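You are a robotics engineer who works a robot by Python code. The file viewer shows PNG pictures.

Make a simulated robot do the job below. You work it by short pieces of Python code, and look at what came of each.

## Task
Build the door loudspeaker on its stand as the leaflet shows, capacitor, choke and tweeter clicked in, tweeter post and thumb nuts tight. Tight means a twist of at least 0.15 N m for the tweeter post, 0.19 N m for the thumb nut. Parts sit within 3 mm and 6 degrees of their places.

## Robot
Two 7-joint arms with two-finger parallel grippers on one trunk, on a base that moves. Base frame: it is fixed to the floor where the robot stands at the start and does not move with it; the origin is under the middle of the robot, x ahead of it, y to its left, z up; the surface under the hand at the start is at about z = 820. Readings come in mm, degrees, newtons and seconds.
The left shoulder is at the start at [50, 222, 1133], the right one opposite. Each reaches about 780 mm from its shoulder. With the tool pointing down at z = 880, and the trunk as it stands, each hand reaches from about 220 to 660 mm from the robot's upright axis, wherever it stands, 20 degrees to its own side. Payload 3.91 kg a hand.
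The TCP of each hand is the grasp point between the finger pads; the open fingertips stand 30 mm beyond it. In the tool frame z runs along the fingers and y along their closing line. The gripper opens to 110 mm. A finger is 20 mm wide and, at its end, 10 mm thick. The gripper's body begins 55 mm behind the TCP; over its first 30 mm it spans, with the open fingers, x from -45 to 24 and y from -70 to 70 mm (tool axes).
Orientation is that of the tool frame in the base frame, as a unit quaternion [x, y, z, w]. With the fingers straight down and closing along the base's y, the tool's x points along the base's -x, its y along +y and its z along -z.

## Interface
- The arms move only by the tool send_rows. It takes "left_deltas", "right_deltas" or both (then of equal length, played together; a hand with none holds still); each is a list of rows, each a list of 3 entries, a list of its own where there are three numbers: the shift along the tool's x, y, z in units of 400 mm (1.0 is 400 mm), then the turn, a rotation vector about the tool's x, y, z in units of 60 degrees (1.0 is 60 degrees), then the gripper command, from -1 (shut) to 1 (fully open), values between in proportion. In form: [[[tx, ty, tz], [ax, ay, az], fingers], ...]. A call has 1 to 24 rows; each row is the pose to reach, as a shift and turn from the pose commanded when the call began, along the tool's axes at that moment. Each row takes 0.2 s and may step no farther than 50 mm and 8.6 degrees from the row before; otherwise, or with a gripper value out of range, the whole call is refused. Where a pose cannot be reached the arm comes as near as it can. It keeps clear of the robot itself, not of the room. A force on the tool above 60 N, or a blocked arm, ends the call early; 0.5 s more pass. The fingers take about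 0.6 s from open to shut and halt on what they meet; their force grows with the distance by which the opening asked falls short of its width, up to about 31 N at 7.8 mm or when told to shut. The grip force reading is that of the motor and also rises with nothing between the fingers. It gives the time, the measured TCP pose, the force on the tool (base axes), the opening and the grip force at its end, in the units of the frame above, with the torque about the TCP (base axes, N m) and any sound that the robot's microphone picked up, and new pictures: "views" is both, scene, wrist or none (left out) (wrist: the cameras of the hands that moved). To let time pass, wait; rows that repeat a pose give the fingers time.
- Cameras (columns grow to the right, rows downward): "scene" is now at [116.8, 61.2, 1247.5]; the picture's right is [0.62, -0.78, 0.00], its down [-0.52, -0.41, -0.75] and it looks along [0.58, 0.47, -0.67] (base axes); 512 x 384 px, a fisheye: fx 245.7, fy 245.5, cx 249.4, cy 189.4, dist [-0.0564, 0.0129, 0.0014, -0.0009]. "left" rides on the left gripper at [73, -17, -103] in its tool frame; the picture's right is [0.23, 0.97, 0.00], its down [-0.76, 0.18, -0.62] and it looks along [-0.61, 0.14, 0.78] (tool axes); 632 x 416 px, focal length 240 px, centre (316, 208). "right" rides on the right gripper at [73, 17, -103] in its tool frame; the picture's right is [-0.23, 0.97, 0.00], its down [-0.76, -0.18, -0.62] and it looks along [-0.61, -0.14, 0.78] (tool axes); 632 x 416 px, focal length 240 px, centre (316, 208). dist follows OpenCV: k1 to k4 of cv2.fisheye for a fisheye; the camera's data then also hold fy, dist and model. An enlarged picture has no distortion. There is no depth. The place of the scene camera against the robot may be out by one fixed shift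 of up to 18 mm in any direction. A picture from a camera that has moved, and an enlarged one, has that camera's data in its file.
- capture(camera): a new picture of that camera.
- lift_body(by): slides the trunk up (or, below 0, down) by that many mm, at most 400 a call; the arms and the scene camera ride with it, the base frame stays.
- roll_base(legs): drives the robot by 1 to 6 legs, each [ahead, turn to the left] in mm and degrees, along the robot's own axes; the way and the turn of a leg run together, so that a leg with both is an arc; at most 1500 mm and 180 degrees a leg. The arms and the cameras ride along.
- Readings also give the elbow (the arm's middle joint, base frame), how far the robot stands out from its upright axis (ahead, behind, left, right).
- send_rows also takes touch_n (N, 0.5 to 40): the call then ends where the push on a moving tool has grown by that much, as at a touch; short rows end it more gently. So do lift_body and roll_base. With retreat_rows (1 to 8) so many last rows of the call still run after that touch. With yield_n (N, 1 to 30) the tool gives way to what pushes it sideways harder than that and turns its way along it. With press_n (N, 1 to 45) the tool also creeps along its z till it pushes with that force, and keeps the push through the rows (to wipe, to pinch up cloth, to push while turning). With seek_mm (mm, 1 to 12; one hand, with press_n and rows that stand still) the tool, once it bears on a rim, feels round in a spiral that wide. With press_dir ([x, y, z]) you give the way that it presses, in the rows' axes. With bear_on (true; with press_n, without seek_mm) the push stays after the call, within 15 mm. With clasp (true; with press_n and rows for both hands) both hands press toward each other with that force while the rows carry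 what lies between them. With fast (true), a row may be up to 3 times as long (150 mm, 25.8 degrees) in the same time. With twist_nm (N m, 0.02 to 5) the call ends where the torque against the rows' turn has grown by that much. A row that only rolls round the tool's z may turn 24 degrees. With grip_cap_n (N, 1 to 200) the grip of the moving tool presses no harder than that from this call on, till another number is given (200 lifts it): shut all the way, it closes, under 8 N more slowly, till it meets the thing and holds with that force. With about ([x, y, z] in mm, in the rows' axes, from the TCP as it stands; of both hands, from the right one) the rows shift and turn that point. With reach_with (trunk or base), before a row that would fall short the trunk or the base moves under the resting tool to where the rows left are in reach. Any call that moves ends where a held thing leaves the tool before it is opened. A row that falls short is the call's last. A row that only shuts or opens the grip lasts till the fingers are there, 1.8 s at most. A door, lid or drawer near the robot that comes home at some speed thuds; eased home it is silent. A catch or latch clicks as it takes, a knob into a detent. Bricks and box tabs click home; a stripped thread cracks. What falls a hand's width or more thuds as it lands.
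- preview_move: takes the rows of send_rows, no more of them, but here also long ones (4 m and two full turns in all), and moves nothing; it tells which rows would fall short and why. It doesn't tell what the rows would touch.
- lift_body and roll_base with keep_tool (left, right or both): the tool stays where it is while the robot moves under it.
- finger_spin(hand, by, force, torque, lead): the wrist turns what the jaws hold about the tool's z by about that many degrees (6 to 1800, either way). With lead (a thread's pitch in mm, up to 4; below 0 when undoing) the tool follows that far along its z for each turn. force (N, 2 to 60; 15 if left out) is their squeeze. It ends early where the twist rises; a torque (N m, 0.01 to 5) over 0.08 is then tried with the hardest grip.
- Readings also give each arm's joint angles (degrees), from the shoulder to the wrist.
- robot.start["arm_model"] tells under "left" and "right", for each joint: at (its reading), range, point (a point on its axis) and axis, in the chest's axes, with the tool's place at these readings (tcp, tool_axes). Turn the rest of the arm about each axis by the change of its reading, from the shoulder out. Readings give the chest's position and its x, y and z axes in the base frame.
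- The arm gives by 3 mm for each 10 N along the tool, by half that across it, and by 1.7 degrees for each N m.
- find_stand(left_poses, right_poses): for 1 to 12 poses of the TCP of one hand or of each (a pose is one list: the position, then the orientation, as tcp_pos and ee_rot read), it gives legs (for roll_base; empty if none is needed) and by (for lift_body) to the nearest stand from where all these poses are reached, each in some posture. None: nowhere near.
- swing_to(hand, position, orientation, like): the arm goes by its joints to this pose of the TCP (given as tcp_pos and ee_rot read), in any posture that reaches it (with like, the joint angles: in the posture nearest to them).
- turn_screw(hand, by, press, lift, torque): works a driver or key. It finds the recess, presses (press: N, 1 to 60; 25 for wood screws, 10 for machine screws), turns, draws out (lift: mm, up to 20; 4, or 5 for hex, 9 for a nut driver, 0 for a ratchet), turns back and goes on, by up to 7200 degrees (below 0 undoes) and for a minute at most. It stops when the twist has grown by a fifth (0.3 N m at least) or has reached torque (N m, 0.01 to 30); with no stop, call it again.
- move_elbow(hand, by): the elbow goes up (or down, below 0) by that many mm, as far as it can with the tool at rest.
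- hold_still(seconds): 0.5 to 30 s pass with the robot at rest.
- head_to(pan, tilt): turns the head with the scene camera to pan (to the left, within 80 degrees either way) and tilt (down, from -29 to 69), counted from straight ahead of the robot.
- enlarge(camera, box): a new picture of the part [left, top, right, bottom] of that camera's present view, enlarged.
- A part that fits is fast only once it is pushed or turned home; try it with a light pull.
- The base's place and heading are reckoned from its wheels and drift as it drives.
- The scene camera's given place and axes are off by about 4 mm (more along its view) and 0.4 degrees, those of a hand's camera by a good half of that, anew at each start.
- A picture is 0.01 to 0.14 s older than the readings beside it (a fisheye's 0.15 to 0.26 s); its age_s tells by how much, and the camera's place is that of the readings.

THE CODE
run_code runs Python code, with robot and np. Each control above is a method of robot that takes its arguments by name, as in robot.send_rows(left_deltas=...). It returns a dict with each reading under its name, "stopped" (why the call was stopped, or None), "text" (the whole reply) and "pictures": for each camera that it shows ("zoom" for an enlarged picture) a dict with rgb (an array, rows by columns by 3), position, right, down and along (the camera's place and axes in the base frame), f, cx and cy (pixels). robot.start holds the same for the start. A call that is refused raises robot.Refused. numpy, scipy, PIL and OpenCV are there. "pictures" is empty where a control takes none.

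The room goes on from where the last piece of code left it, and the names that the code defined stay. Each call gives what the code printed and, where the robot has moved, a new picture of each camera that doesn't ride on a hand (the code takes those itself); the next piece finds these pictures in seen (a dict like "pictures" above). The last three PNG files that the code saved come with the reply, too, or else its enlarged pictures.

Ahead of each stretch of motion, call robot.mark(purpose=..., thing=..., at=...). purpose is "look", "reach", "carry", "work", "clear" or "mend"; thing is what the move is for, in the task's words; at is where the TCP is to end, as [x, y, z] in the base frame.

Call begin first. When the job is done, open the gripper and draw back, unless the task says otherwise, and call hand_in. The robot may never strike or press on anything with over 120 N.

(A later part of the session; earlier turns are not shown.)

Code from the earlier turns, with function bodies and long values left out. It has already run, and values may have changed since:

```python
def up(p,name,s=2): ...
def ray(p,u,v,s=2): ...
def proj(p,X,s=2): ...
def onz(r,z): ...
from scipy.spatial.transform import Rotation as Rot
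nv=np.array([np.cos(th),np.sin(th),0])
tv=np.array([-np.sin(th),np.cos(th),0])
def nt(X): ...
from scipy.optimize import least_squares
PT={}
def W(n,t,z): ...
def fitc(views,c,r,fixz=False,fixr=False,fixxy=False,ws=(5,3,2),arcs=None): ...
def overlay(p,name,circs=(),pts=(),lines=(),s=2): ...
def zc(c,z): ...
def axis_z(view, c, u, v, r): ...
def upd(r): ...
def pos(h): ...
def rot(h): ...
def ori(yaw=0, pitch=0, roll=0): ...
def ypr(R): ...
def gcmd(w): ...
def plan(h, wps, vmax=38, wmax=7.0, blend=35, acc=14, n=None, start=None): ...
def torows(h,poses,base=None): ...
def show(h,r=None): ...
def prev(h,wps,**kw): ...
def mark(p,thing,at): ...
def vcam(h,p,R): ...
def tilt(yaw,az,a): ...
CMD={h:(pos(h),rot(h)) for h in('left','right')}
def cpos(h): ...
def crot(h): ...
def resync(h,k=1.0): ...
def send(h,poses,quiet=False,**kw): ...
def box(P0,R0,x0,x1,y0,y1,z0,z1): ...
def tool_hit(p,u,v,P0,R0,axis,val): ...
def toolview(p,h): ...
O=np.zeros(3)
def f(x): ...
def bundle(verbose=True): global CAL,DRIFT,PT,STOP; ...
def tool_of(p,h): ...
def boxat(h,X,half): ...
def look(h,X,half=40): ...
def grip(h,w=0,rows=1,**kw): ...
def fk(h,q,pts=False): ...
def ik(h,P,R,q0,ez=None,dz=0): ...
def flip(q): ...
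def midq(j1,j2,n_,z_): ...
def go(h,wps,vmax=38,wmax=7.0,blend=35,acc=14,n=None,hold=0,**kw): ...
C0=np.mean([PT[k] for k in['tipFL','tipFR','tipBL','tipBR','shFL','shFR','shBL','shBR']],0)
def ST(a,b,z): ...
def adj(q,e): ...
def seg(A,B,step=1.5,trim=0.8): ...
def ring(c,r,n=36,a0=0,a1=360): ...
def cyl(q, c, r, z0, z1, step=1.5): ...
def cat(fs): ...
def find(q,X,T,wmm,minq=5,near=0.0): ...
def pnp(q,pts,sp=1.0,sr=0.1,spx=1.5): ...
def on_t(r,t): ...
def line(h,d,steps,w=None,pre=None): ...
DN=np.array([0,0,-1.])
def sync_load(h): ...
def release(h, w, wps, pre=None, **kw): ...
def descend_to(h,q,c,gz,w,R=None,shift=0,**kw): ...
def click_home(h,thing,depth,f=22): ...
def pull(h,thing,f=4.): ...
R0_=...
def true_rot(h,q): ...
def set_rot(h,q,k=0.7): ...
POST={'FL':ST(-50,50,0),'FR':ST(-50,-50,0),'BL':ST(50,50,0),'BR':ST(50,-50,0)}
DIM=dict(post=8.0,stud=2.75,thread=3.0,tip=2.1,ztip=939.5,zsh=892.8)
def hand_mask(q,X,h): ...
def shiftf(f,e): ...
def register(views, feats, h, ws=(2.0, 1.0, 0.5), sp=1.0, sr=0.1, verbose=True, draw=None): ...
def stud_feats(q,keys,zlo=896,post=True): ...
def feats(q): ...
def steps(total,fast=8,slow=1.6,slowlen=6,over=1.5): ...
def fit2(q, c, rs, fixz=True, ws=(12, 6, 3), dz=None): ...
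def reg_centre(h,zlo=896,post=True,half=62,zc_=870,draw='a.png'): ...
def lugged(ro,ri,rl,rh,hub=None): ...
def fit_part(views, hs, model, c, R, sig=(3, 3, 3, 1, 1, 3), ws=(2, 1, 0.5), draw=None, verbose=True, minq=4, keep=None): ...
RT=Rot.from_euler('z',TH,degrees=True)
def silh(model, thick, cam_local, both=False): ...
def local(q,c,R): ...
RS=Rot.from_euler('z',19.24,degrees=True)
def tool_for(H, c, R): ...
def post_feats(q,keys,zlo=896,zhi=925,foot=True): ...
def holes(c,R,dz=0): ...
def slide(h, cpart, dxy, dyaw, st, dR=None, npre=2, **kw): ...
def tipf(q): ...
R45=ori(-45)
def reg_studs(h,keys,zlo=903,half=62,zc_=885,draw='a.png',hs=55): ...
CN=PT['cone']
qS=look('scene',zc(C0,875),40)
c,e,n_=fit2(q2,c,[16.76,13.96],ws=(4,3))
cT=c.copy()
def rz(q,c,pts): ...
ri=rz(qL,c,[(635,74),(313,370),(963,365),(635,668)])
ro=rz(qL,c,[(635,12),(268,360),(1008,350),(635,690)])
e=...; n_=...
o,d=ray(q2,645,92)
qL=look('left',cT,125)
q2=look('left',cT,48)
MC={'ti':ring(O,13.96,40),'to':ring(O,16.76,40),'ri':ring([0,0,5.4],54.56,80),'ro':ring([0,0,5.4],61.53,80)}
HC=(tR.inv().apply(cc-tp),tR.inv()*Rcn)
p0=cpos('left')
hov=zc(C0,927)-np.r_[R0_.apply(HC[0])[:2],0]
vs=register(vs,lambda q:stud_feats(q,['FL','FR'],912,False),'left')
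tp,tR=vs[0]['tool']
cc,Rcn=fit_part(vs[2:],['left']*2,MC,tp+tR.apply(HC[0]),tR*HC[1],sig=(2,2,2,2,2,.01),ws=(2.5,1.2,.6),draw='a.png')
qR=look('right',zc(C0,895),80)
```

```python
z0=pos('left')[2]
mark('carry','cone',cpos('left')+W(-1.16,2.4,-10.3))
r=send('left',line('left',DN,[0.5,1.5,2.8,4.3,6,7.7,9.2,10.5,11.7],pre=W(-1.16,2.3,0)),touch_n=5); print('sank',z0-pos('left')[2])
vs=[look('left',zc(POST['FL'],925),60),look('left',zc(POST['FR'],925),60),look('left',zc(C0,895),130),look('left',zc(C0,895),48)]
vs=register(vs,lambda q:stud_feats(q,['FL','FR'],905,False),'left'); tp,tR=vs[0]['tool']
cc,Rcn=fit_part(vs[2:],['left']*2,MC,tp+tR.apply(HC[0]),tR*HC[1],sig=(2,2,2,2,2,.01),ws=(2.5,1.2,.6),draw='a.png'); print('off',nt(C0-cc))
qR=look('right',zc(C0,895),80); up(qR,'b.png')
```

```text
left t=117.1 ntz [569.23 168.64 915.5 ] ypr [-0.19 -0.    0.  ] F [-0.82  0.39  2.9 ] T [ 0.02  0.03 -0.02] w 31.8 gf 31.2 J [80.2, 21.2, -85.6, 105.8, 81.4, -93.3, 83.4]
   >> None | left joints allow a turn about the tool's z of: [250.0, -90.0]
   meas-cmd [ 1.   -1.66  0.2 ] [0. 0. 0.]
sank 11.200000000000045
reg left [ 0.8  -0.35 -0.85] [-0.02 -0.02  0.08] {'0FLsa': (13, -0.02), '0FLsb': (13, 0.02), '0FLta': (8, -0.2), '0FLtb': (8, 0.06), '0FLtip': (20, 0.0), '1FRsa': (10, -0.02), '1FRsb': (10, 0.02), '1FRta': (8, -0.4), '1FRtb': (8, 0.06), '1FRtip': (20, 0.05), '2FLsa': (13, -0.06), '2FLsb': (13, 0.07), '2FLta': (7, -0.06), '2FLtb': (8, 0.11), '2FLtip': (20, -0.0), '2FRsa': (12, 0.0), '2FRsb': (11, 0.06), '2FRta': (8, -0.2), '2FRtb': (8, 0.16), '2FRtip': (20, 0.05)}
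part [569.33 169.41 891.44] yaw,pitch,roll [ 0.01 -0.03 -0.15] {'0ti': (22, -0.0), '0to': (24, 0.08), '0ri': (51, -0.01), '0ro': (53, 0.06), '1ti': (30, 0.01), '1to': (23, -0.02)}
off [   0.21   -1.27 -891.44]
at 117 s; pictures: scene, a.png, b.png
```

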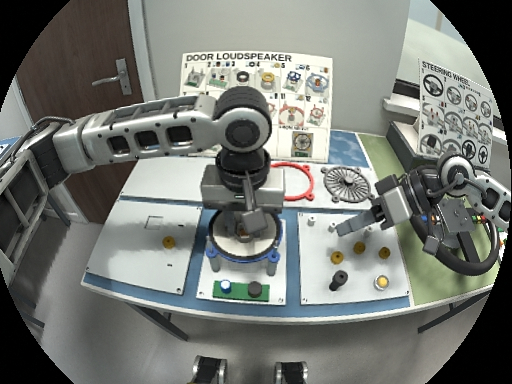

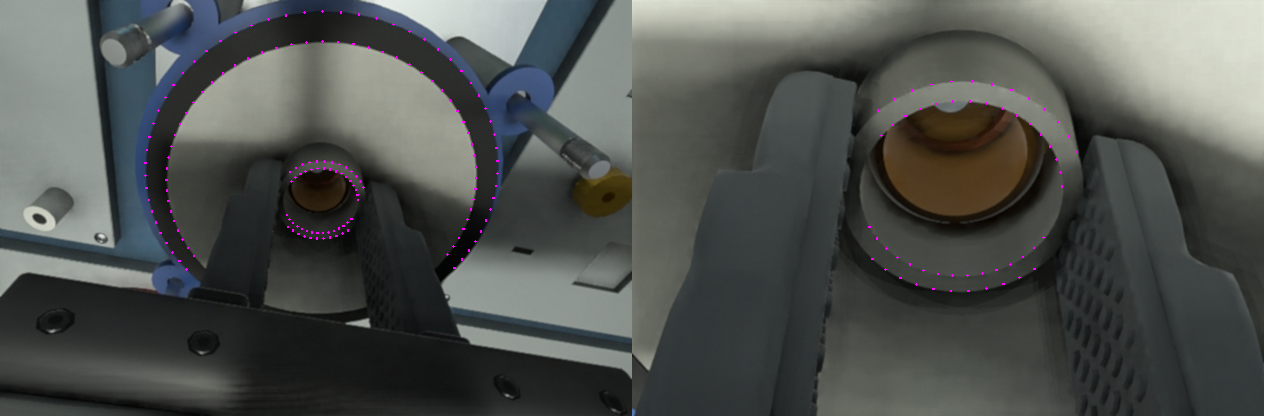

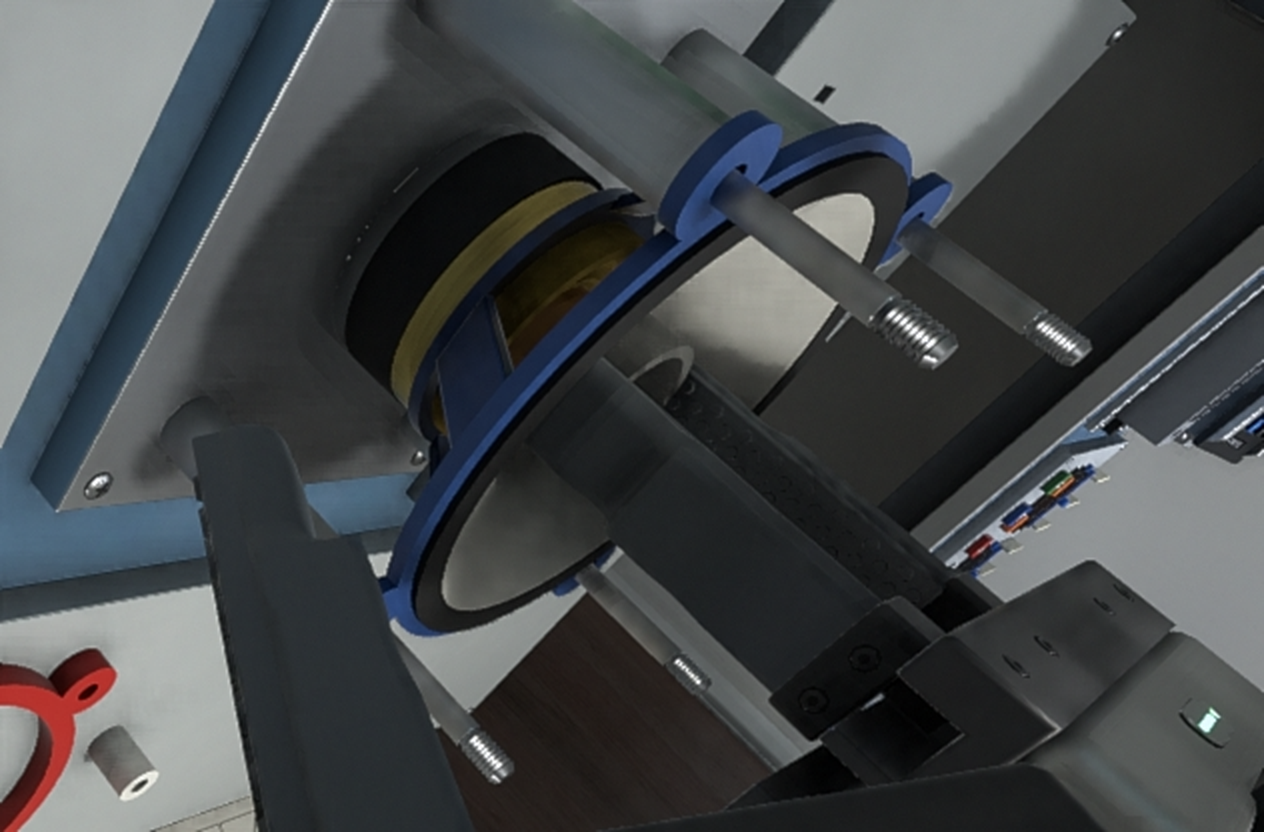

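```python
mark('carry','cone',pos('left')+W(0,-1,0))
r=send('left',[(cpos('left')+W(.1,-.9,.8),crot('left'),0)]*2)
vs=[look('left',zc(POST['FL'],925),60),look('left',zc(POST['FR'],925),60),look('left',zc(C0,895),130),look('left',zc(C0,895),48)]
vs=register(vs,lambda q:stud_feats(q,['FL','FR'],905,False),'left',verbose=False); tp,tR=vs[0]['tool']
cc,Rcn=fit_part(vs[2:],['left']*2,MC,tp+tR.apply(HC[0]),tR*HC[1],sig=(2,2,2,2,2,.01),ws=(2.5,1.2,.6)); print('off',nt(C0-cc))
RC=np.mean([PT[k] for k in['rFL','rFR','rBL','rBR']],0); print('ring',nt(RC))
qS=look('scene',RC,36); up(qS,'a.png')
```

```text
left t=117.6 ntz [569.13 168.67 915.8 ] ypr [-0.19  0.02  0.11] F [0.53 1.51 3.5 ] T [ 0.18  0.11 -0.01] w 31.8 gf 30.9 J [80.2, 21.0, -85.6, 105.7, 81.4, -93.4, 83.5]
   >> None | left joints allow a turn about the tool's z of: [250.0, -90.0]
   meas-cmd [ 0.81 -0.73 -0.3 ] [-0.    0.02  0.11]
part [569.49 168.73 891.47] yaw,pitch,roll [ 0.05  0.02 -0.23] {'0ti': (24, -0.0), '0to': (24, 0.08), '0ri': (51, -0.01), '0ro': (53, 0.06), '1ti': (29, 0.01), '1to': (23, 0.01)}
off [   0.06   -0.59 -891.47]
ring [759.5   82.89 839.26]
at 118 s; pictures: scene, a.png
```

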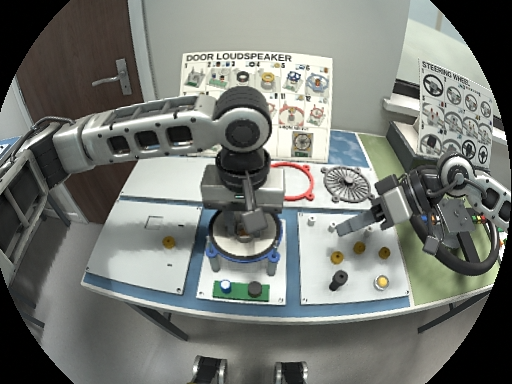

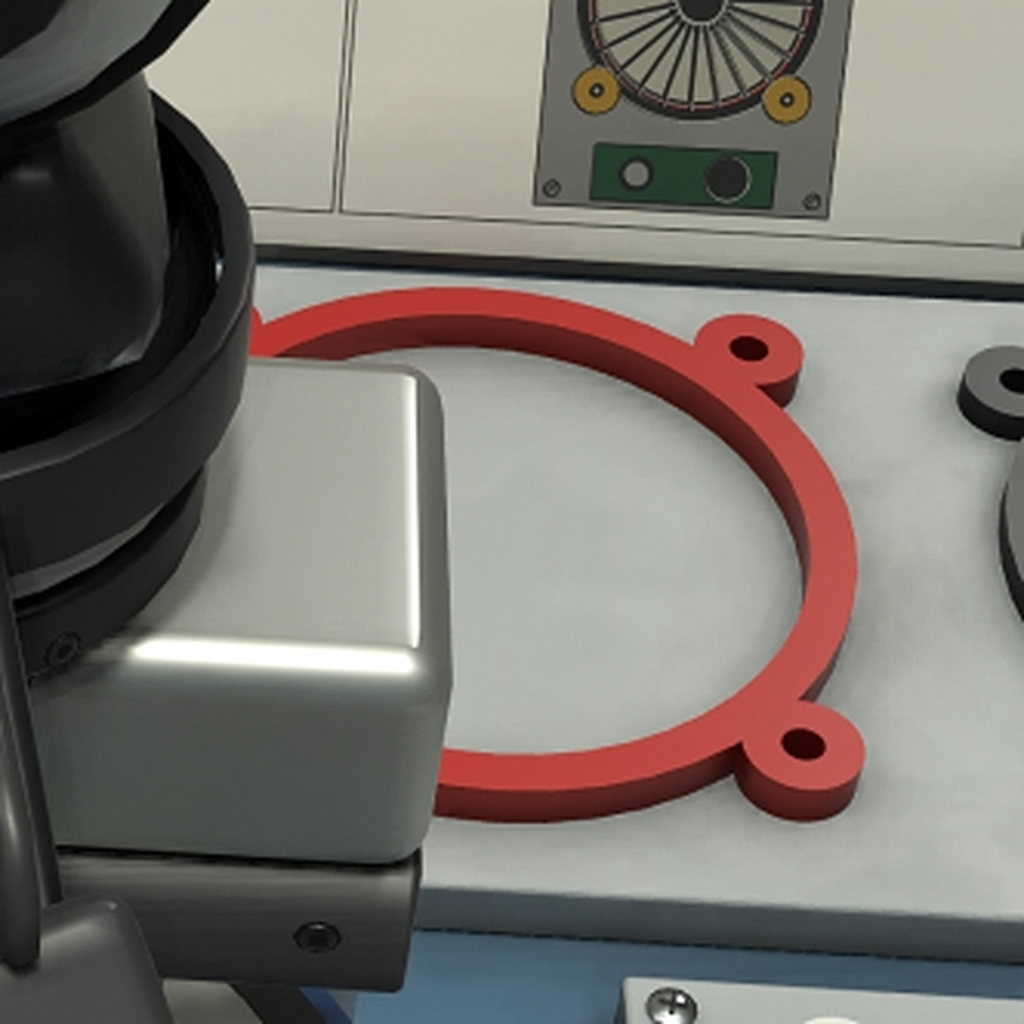

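```python
resync('left',0.6)
RpL=tilt(-35,-80,40); PpL=W(580,385,925)
c_=vcam('left',PpL,RpL); print(nt(c_['position']),{k:proj(c_,zc(X,950),1).round().tolist() for k,X in POST.items()},proj(c_,zc(C0,910),1))
print([nt(PpL+RpL.apply([x,y,-55])).round().tolist() for x in(-45,24) for y in(-70,70)])
mark('clear','cone',PpL)
r=send('left',[(cpos('left')+[0,0,1.5],crot('left'),39)],quiet=True)
r=go('left',[(zc(cpos('left'),962),ori(0),39),(W(572,270,975),tilt(-8,-80,8),30),(PpL+[0,0,25],tilt(-33,-80,37),16),(PpL,RpL,16)],blend=30)
pl=robot.capture(camera='left')['pictures']['left']; up(pl,'a.png')
qS=look('scene',zc(C0,895),48); overlay(qS,'b.png',[(zc(C0,898),61.5),(zc(C0,892.6),16.76)])
```

```text
[501.98 468.88 979.56] {'FL': [109.0, 130.0], 'FR': [93.0, 132.0], 'BL': [202.0, 211.0], 'BR': [170.0, 196.0]} [176.61 146.95]
[[567.0, 355.0, 1019.0], [652.0, 447.0, 956.0], [513.0, 384.0, 988.0], [597.0, 476.0, 924.0]]
left t=121.4 ntz [579.9  385.18 923.5 ] ypr [-27.02  27.37 -30.95] F [-0.14 -0.69  0.8 ] T [ 0.05 -0.01 -0.04] w 16.0 gf 0.1 J [56.5, 77.4, -66.3, 112.7, 113.0, -58.3, -12.1]
   >> None | left joints allow a turn about the tool's z of: [160.0, -180.0]
   meas-cmd [-0.1   0.18 -1.5 ] [ 0.43  0.33 -0.27]
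at 121 s; pictures: scene, a.png, b.png
```

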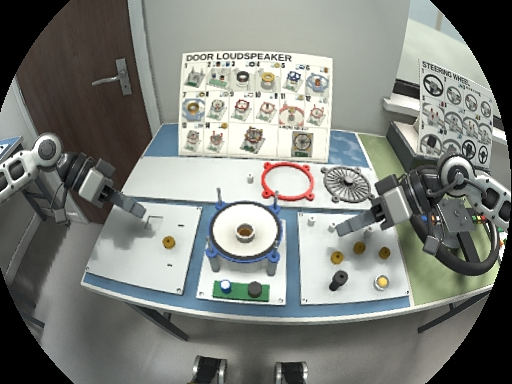

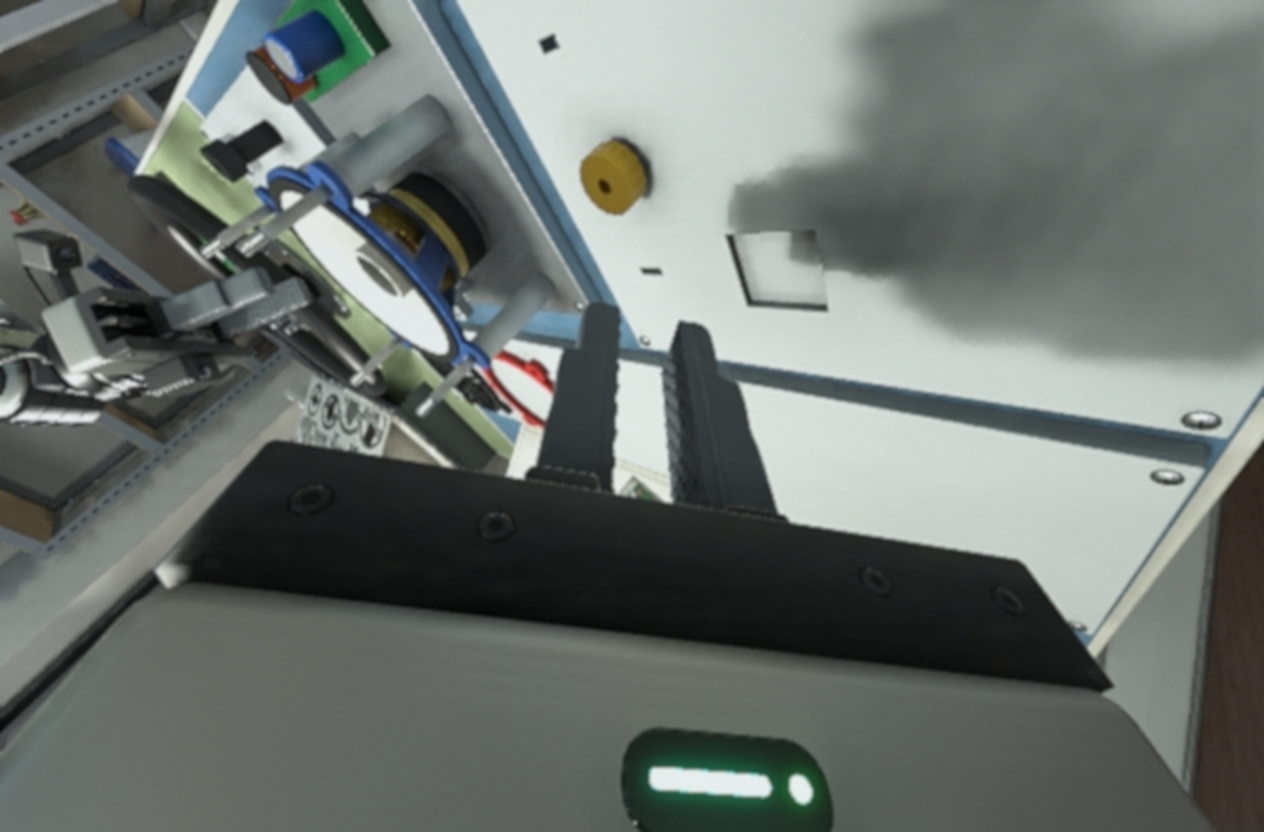

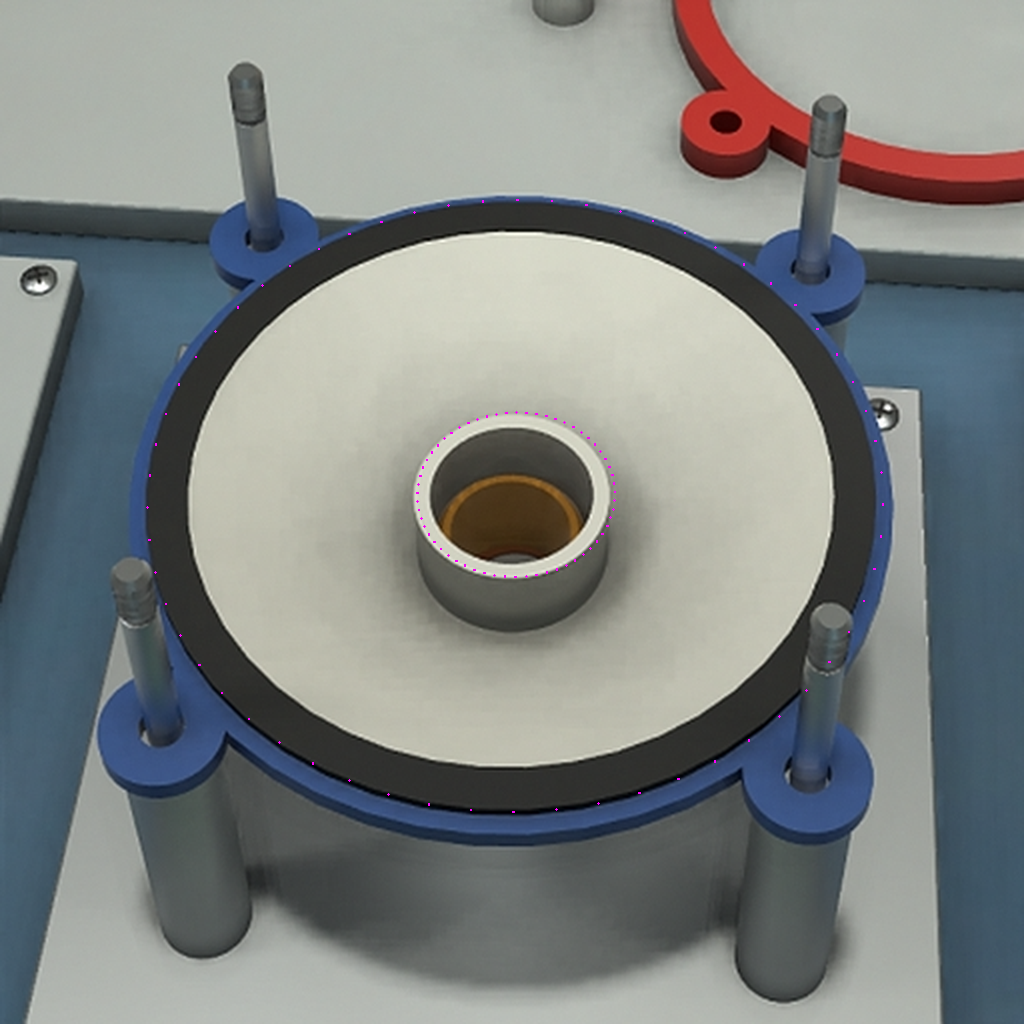

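```python
resync('right')
gr=RC+W(0,-60,0)
mark('reach','clamp ring',zc(gr,863))
r=go('right',[(W(660,0,935),tilt(14,80,16),26),(zc(gr,915)+W(-6,0,0),R0_,22),(zc(gr,885),R0_,22)],blend=40)
MR=lugged(64,56,10,3.4)
vs=[look('right',RC+W(-25,-25,0),125),look('right',PT['rFR'],35),look('right',PT['rFL'],35)]
cr,Rr=fit_part(vs,['right']*3,silh(MR,8,local(vs[0],RC,RT)),RC,RT,sig=(3,3,2,.2,.2,2),ws=(3,1.5,.7))
cr,Rr=fit_part(vs,['right']*3,MR,cr,Rr,sig=(3,3,2,.2,.2,2),ws=(.7,.4),draw='a.png')
print(nt(vs[0]['tool'][0]),ypr(vs[0]['tool'][1]))
```

```text
right t=124.2 ntz [760.16  22.52 885.2 ] ypr [ 0.15 -0.07  0.25] F [ 0.82 -0.08  0.1 ] T [ 0.02 -0.03  0.  ] w 21.4 gf 0.1 J [80.8, 17.1, -85.4, 57.0, -98.1, 86.7, -139.9]
   >> None | right joints allow a turn about the tool's z of: [310.0, -30.0]
   meas-cmd [ 0.66 -0.37  0.2 ] [ 0.15 -0.07  0.25]
part [759.82  82.89 838.08] yaw,pitch,roll [-0.07 -0.18 -0.04] {'0o0': (24, -0.1), '0l0': (21, -0.11), '0h0': (12, -0.06), '0o1': (24, 0.0), '0l1': (16, -0.07), '0h1': (14, 0.1), '0o2': (23, 0.01), '0l2': (24, -0.02), '0h2': (17, 0.18), '0o3': (17, -0.11), '0l3': (9, 0.02), '0in': (77, 0.09), '1o1': (4, -0.11), '1o2': (2, -0.35), '1l2': (23, -0.03), '1h2': (16, 0.2), '1in': (9, -0.11), '2o0': (2, 0.09), '2o1': (4, -0.07), '2l1': (17, 0.1), '2h1': (14, 0.09), '2in': (6, 0.17)}
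part [759.77  82.84 838.07] yaw,pitch,roll [-0.09 -0.25 -0.02] {'0o0': (24, -0.0), '0l0': (24, -0.0), '0h0': (18, -0.06), '0o1': (24, -0.01), '0l1': (15, -0.0), '0h1': (18, 0.07), '0o2': (23, -0.01), '0l2': (24, 0.07), '0h2': (18, 0.08), '0o3': (17, -0.0), '0l3': (9, -0.01), '0in': (77, -0.0), '1o1': (4, -0.14), '1l2': (24, -0.03), '1h2': (18, 0.16), '1in': (9, -0.16), '2o0': (2, 0.08), '2o1': (4, -0.1), '2l1': (16, 0.11), '2h1': (18, 0.2), '2in': (8, -0.04)}
[760.3   22.43 883.84] [ 0.17 -0.23  0.23]
at 124 s; pictures: scene, a.png
```

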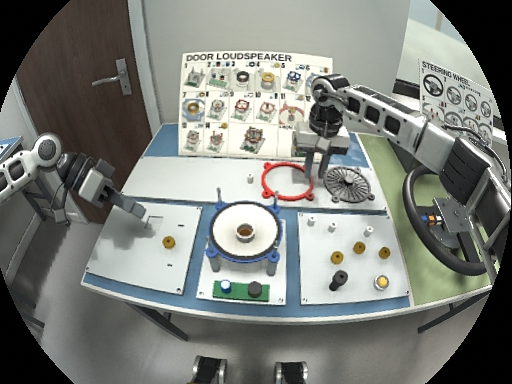

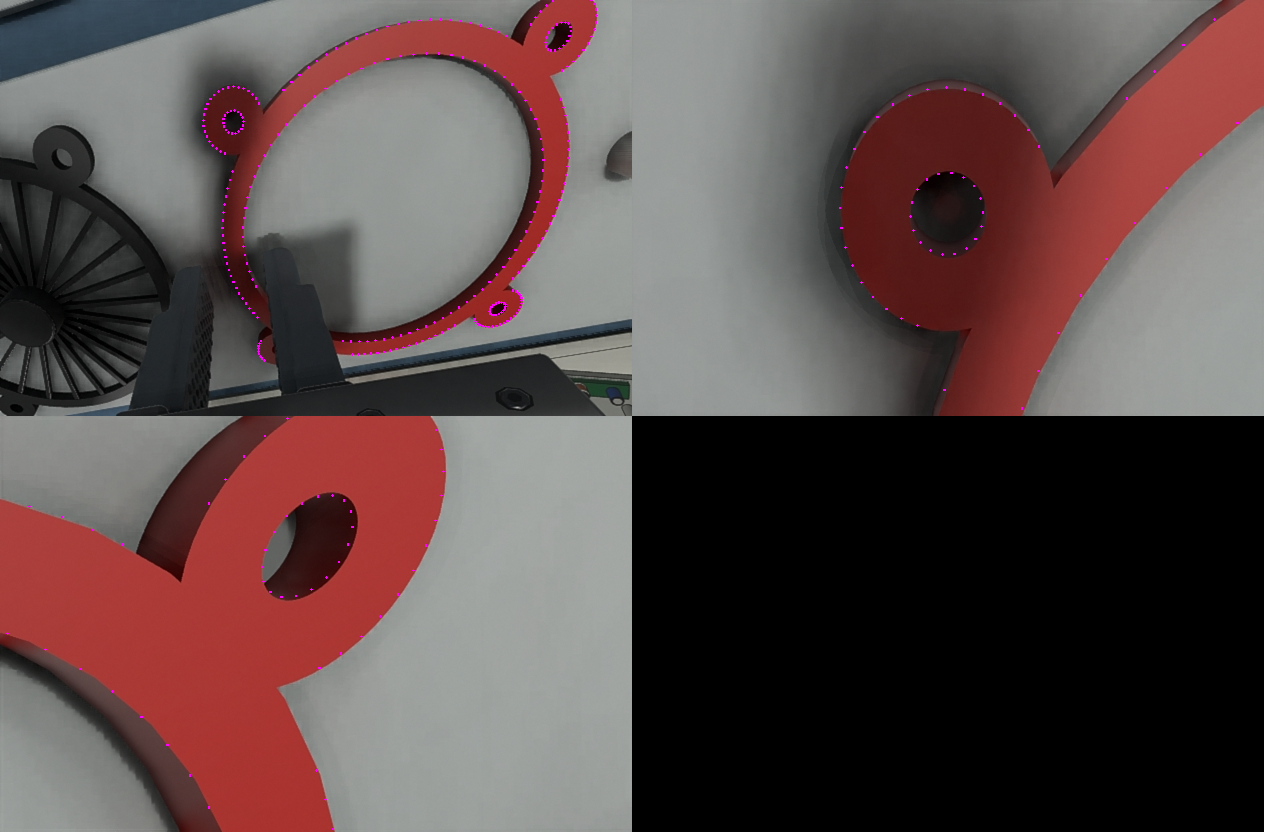

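```python
MR=lugged(64,56,10,3.55)
q=vs[0]; set_rot('right',q)
r=descend_to('right',q,cr+W(0,-59.6,0),cr[2]-8+1.6+30,20,R0_)
r=grip('right',0)
def fit_ring(h,c,R,model,thick,views,draw=None,sig=(3,3,3,2,2,3),ws=(3,1.5,.7)):
    c,R=fit_part(views,[h]*len(views),silh(model,thick,local(views[0],c,R)),c,R,sig=sig,ws=ws,verbose=False)
    return fit_part(views,[h]*len(views),silh(model,thick,local(views[0],c,R),True),c,R,sig=sig,ws=(.6,.4),draw=draw)
vs=[look('right',cr+W(-25,-20,0),150),look('right',cr+W(-50,-50,0),40),look('right',cr+W(-50,50,0),45)]
cr,Rr=fit_ring('right',cr,Rr,MR,8,vs,'c.png')
tp,tR=vs[0]['tool']; HR=(tR.inv().apply(cr-tp),tR.inv()*Rr); print(HR[0],ypr(tR))
CMD['right']=(0.5*(tp+pos('right')),crot('right'))
hp,hR=tool_for(HR,zc(C0,939.5+4.5+8),RS); print(nt(hp),ypr(hR))
hR=ori(ypr(hR)[0]); p0=cpos('right')
mark('carry','clamp ring',hp)
r=go('right',[(p0+[0,0,25],),(p0+W(-20,8,135),),(hp+[0,0,24],hR),(hp,hR)],blend=26,vmax=32,acc=10,hold=1)
vs=[look('right',zc(C0,950)+W(-25,-20,0),150),look('right',zc(POST['FR'],935),45),look('right',zc(POST['FL'],935),55)]
tp,tR=vs[0]['tool']; cr,Rr=fit_ring('right',tp+tR.apply(HR[0]),tR*HR[1],MR,8,vs,'a.png')
HR=(tR.inv().apply(cr-tp),tR.inv()*Rr); print(HR[0],ypr(tR))
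qL=look('left',zc(C0,935),75); up(qL,'b.png')
```

```text
right t=125.1 ntz [760.35  22.45 861.8 ] ypr [ 0.15 -0.13 -0.09] F [-0.03 -0.09 -0.1 ] T [0.03 0.01 0.01] w 20.9 gf 0.1 J [78.8, 16.1, -86.3, 55.3, -99.1, 84.5, -140.4]
   >> None | right joints allow a turn about the tool's z of: [310.0, -30.0]
   meas-cmd [ 0.58 -0.79  0.13] [ 0.15 -0.13 -0.09]
right t=125.7 ntz [760.35  22.45 861.8 ] ypr [ 0.15 -0.13 -0.09] F [0.46 1.32 0.  ] T [0.03 0.04 0.04] w 7.8 gf 31.0 J [78.8, 16.1, -86.3, 55.3, -99.1, 84.5, -140.4]
   >> None | right joints allow a turn about the tool's z of: [310.0, -30.0]
   meas-cmd [ 0.58 -0.79  0.13] [ 0.15 -0.13 -0.09]
part [761.18  82.83 839.07] yaw,pitch,roll [-0.31 -0.07 -0.03] {'0o0': (24, -0.11), '0l0': (6, -0.02), '0h0': (5, -0.12), '0o1': (40, 0.07), '0l1': (18, -0.04), '0h1': (23, -0.01), '0o2': (16, 0.0), '0l2': (38, 0.0), '0h2': (27, -0.08), '0in': (103, 0.01), '1o1': (8, -0.12), '1o2': (3, -0.2), '1l2': (38, -0.06), '1h2': (25, 0.03), '1in': (8, -0.12), '2o0': (4, 0.1), '2o1': (6, -0.07), '2l1': (20, 0.01), '2h1': (22, 0.03), '2in': (20, 0.02)}
[ 0.04 59.5  23.23] [ 0.18 -0.06 -0.05]
[570.03 108.65 975.25] [ 0.42  0.01 -0.02]
right t=129.0 ntz [570.72 110.27 974.1 ] ypr [ 0.51  0.19 -0.27] F [ 0.12 -0.57  0.6 ] T [-0.06  0.01  0.01] w 7.8 gf 30.7 J [86.9, 21.6, -81.8, 106.8, -91.0, 97.8, -95.2]
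   >> None | right joints allow a turn about the tool's z of: [270.0, -70.0]
   meas-cmd [ 0.69  1.62 -1.15] [ 0.09  0.19 -0.27]
part [568.06 170.62 950.17] yaw,pitch,roll [ 0.01  0.14 -0.27] {'0o0': (24, -0.14), '0l0': (6, -0.11), '0h0': (5, -0.11), '0o1': (40, 0.07), '0l1': (18, -0.07), '0h1': (23, -0.07), '0o2': (16, 0.09), '0l2': (38, -0.01), '0h2': (28, -0.09), '0in': (103, 0.0), '1o1': (10, -0.11), '1o2': (5, -0.14), '1l2': (38, -0.04), '1h2': (28, 0.03), '1in': (9, -0.09), '2o0': (8, 0.06), '2o1': (15, -0.04), '2l1': (20, 0.01), '2h1': (22, 0.05), '2in': (33, -0.03)}
[-0.02 59.51 23.23] [ 0.54  0.15 -0.24]
at 129 s; pictures: scene, c.png, a.png, b.png
```

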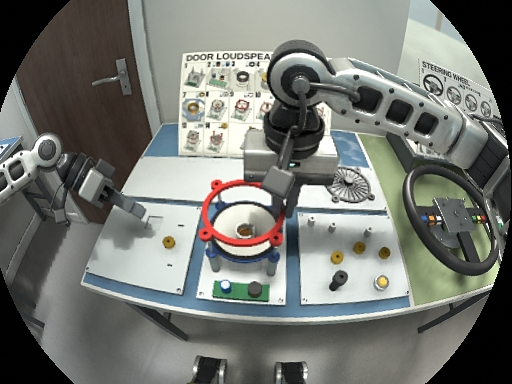

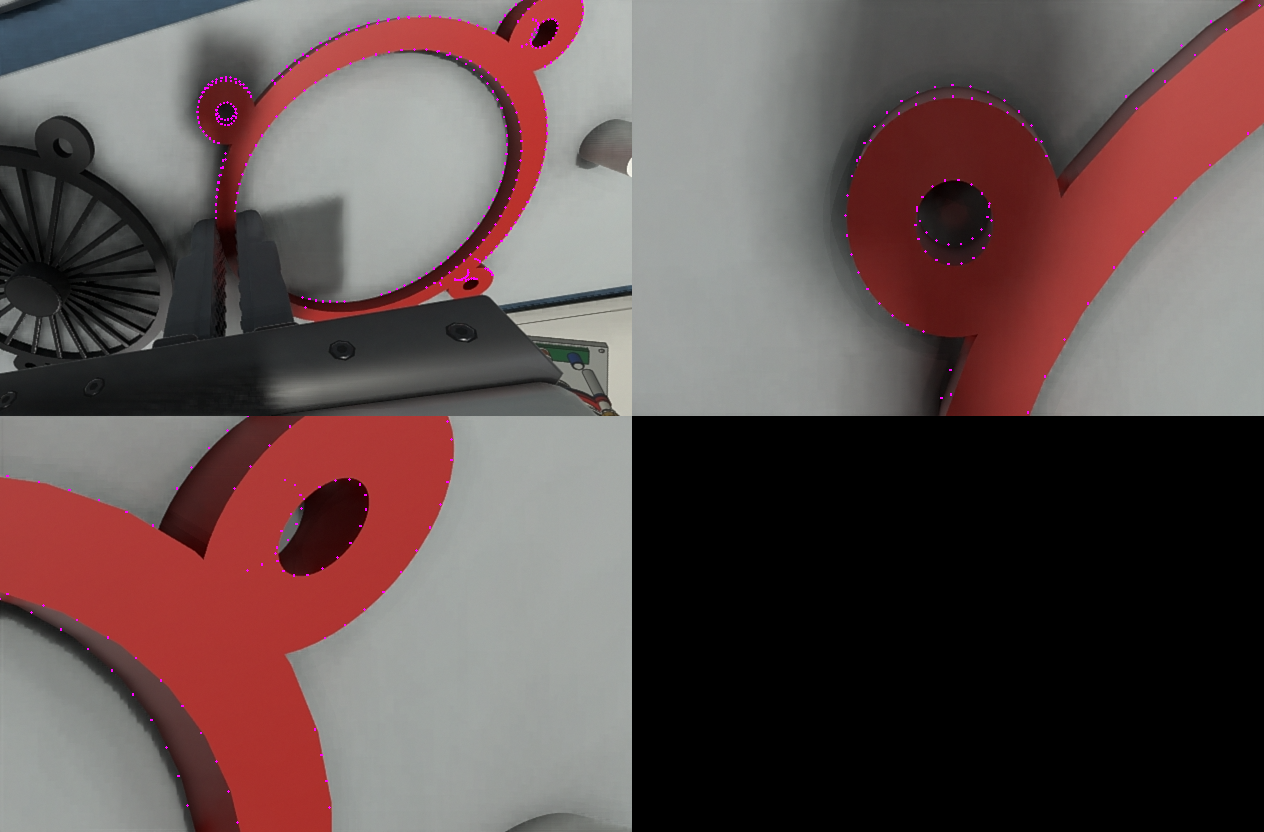

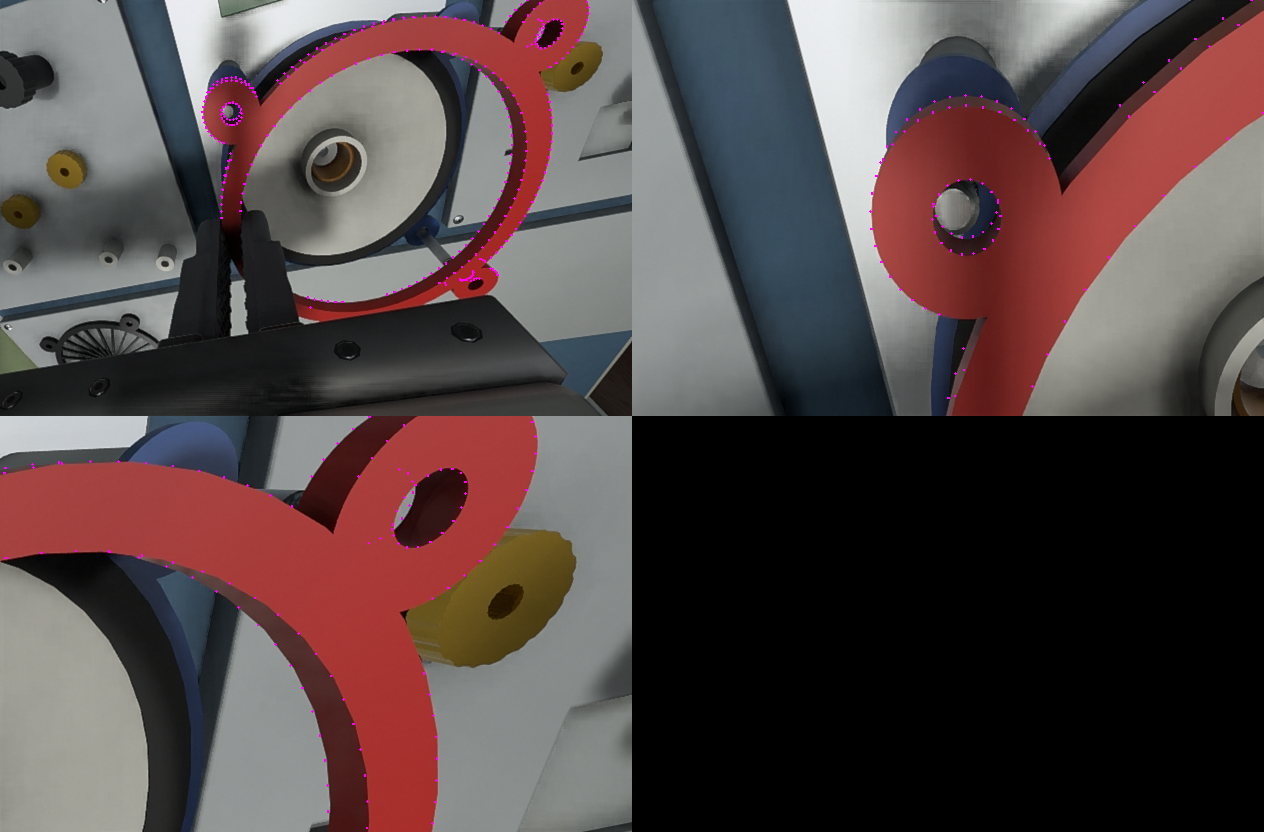

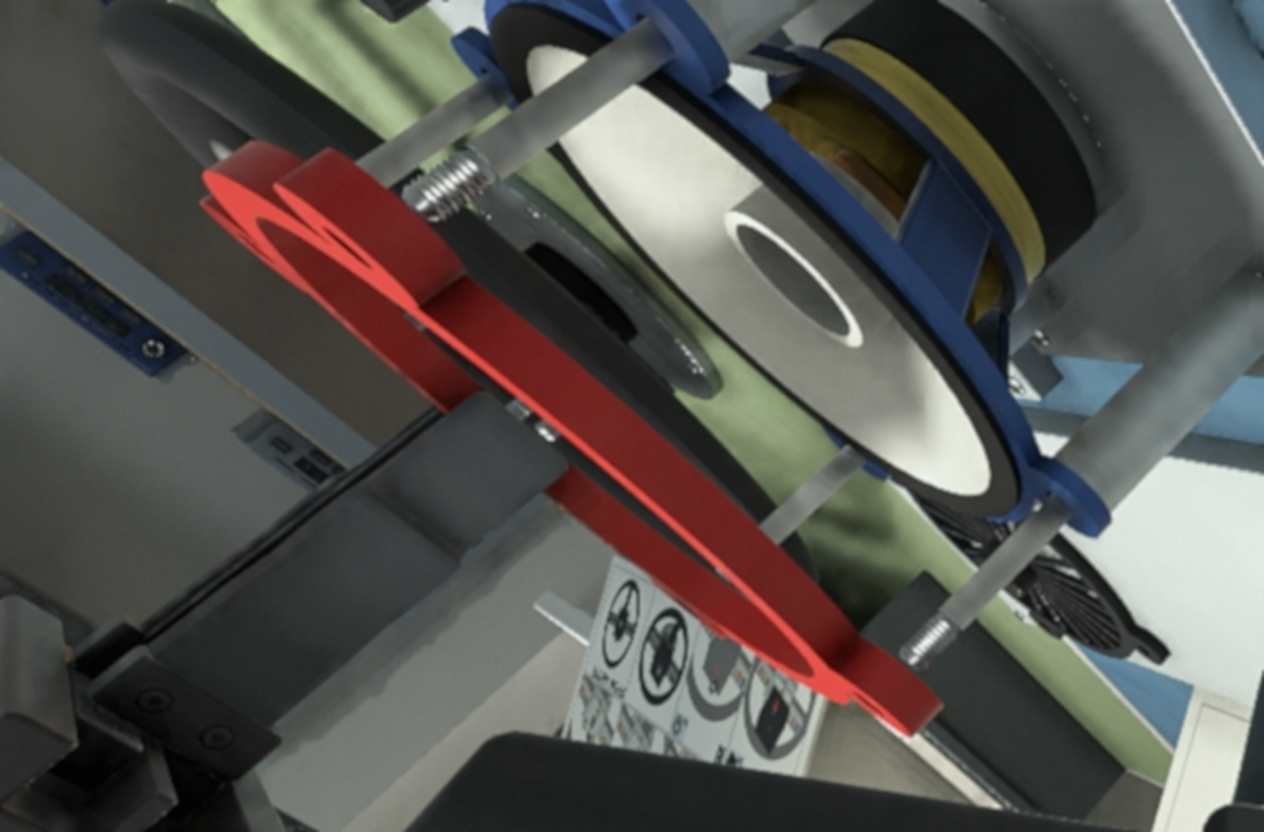

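```python
def ring_reg(draw=None):
    vs=[look('right',zc(POST['FR'],939),22),look('right',zc(POST['BL'],915),32),look('right',zc(C0,897),100),look('right',zc(POST['FL'],880),45)]
    def ft(q):
        F={'tip':ring(zc(POST['FR'],939.5),2.1,24)}
        a,b=cyl(q,POST['BL'],DIM['stud'],900,921,1); F['BLa']=a; F['BLb']=b
        a,b=cyl(q,POST['FL'],8,836,870,2); F['FLa']=a; F['FLb']=b
        az=np.degrees(np.arctan2(*(q['position']-POST['FR'])[1::-1])); F['foot']=ring(zc(POST['FR'],830.5),8,12,az-50,az+50)
        F['cone']=ring(W(569.49,168.73,897.5),54.56,60)
        return F
    return register(vs,ft,'right',ws=(2.5,1.2,.6),draw=draw)
vr=ring_reg('a.png'); tp,tR=vr[0]['tool']; cr=tp+tR.apply(HR[0]); Rr=tR*HR[1]; o=holes(cr,Rr,-8); print(nt(cr),ypr(Rr*Rot.from_quat([0,1,0,0])))
```

```text
reg right [ 0.25 -0.65  1.14] [ 0.02 -0.06 -0.  ] {'0tip': (22, -0.08), '0cone': (2, -0.19), '1BLa': (21, -0.01), '1BLb': (18, -0.0), '1cone': (6, 0.03), '2tip': (24, 0.0), '2BLa': (18, -0.01), '2BLb': (19, -0.01), '2FLa': (11, -0.09), '2foot': (12, 0.0), '2cone': (39, -0.0), '3FLa': (6, -0.18), '3FLb': (17, -0.03), '3cone': (9, -0.05)}
holes-studs {'FL': [-1.07, 1.79, 942.99], 'FR': [-1.05, 1.79, 943.46], 'BL': [-1.07, 1.81, 943.35], 'BR': [-1.05, 1.81, 943.81]}
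[568.46 169.97 951.4 ] [ 0.01  0.2  -0.27]
at 129 s; pictures: a.png
```

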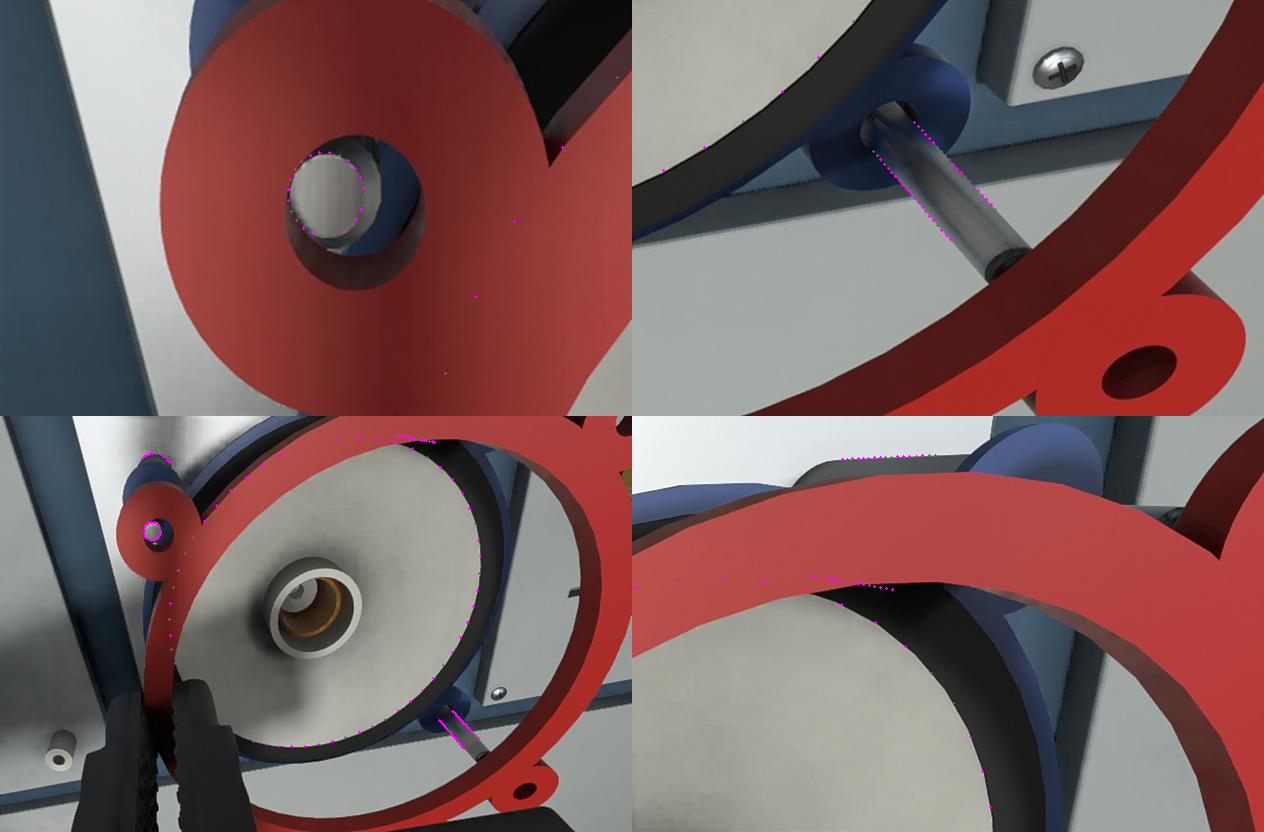

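```python
z0=pos('right')[2]
mark('carry','clamp ring',cpos('right')+W(1.06,-1.8,-46))
r=slide('right',cr-tp,W(1.06,-1.8,0),0,[1.2,2.4],dR=Rot.from_rotvec(np.radians(0.2*nv+0.15*tv)))
vr=ring_reg('a.png'); tp,tR=vr[0]['tool']; cr=tp+tR.apply(HR[0]); Rr=tR*HR[1]; o=holes(cr,Rr,-8); print(nt(cr),ypr(Rr*Rot.from_quat([0,1,0,0])))
```

```text
right t=129.7 ntz [569.93 108.63 971.6 ] ypr [ 0.51  0.19 -0.27] F [ 0.29  0.22 -0.7 ] T [-0.03 -0.03 -0.02] w 7.8 gf 31.2 J [86.7, 21.9, -82.0, 106.8, -91.3, 97.6, -95.6]
   >> None | right joints allow a turn about the tool's z of: [270.0, -70.0]
   meas-cmd [-1.21  1.87 -1.04] [ 0.09  0.33 -0.47]
reg right [-0.53  0.33  1.05] [ 0.04  0.02 -0.08] {'0tip': (19, -0.06), '0cone': (2, 0.1), '1BLa': (21, -0.03), '1BLb': (21, -0.02), '1cone': (6, 0.05), '2tip': (24, -0.01), '2BLa': (17, -0.01), '2BLb': (20, -0.1), '2FLa': (3, 0.77), '2foot': (12, 0.0), '2cone': (39, -0.01), '3FLb': (17, 0.06), '3cone': (8, -0.05)}
holes-studs {'FL': [0.16, 0.1, 940.72], 'FR': [0.18, 0.1, 941.2], 'BL': [0.15, 0.13, 941.22], 'BR': [0.18, 0.13, 941.7]}
[569.68 168.29 949.21] [ 0.02  0.28 -0.27]
at 130 s; pictures: scene, a.png
```

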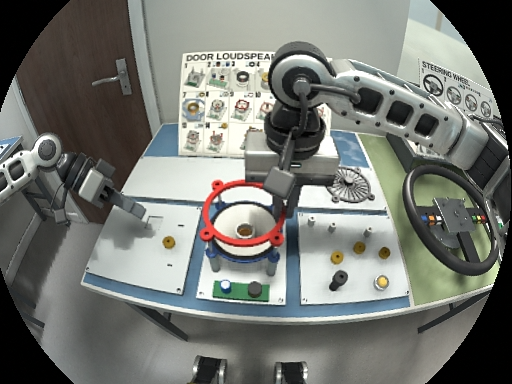

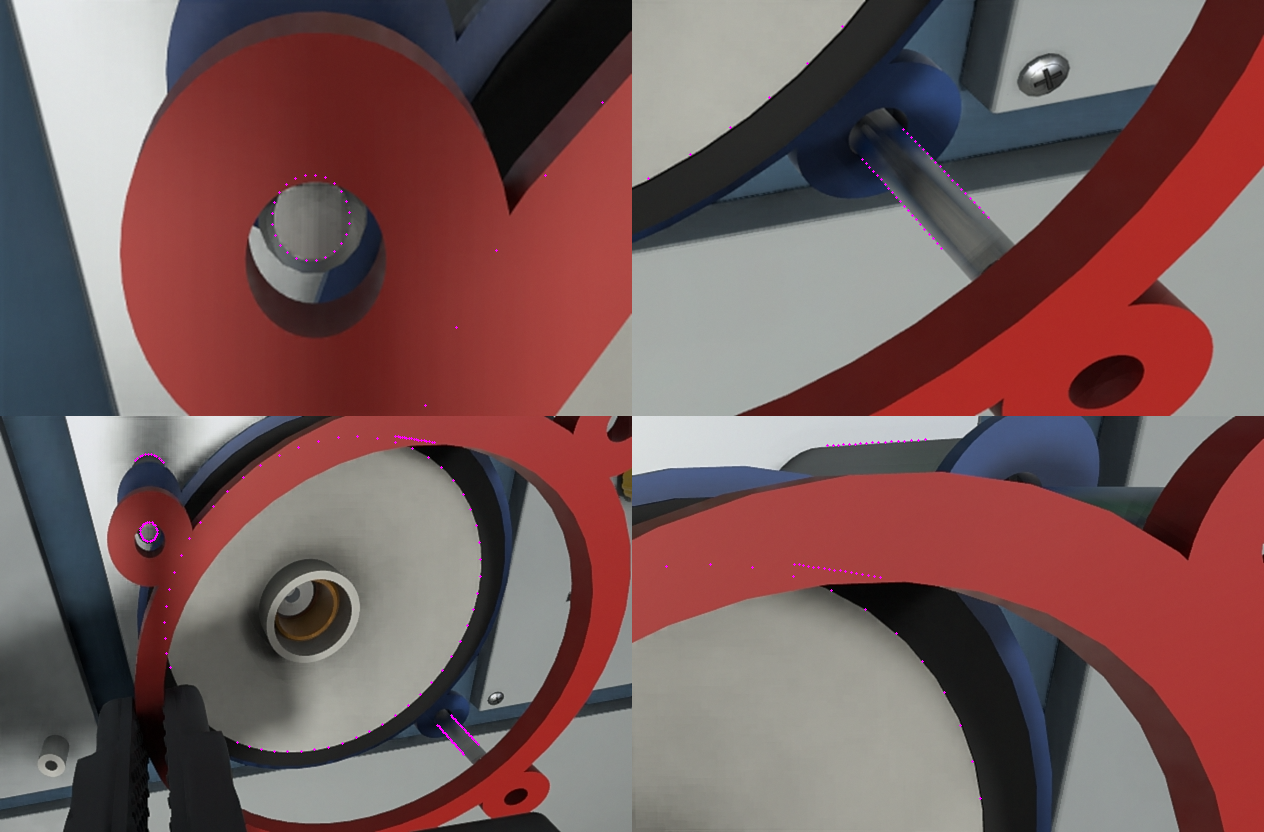

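```python
z1=pos('right')[2]
st=[1,2.3,3.8,5.5,7.5]+list(7.5+2.4*np.arange(1,15))+[42.6,43.8,45,46]
r=slide('right',cr-tp,W(-.1,-.1,0),0,st,touch_n=5); print('sank',z1-pos('right')[2])
qL=look('left',zc(C0,905),75); up(qL,'b.png')
up(look('right',zc(C0,905)+W(-25,-20,0),150),'a.png')
```

```text
right t=134.8 ntz [570.77 107.39 930.6 ] ypr [ 0.28 -0.    0.  ] F [ 1.01 -0.46  0.1 ] T [0.06 0.05 0.01] w 7.8 gf 30.7 J [82.5, 22.5, -85.4, 106.9, -96.1, 93.8, -96.1]
   >> stopped in row 23 (right hand): the force on the tool changed by as much as was asked; the commanded pose now lies on the row's line, as far along as the tool got | right joints allow a turn about the tool's z of: [270.0, -70.0] / stopped in row 23 (right hand): the force on the tool changed by as much as was asked; the commanded pose now lies on the row's line, as far along as the tool got
   meas-cmd [-0.28  0.72  3.96] [-0.14  0.15 -0.2 ]
sank 41.0
at 135 s; pictures: scene, b.png, a.png
```

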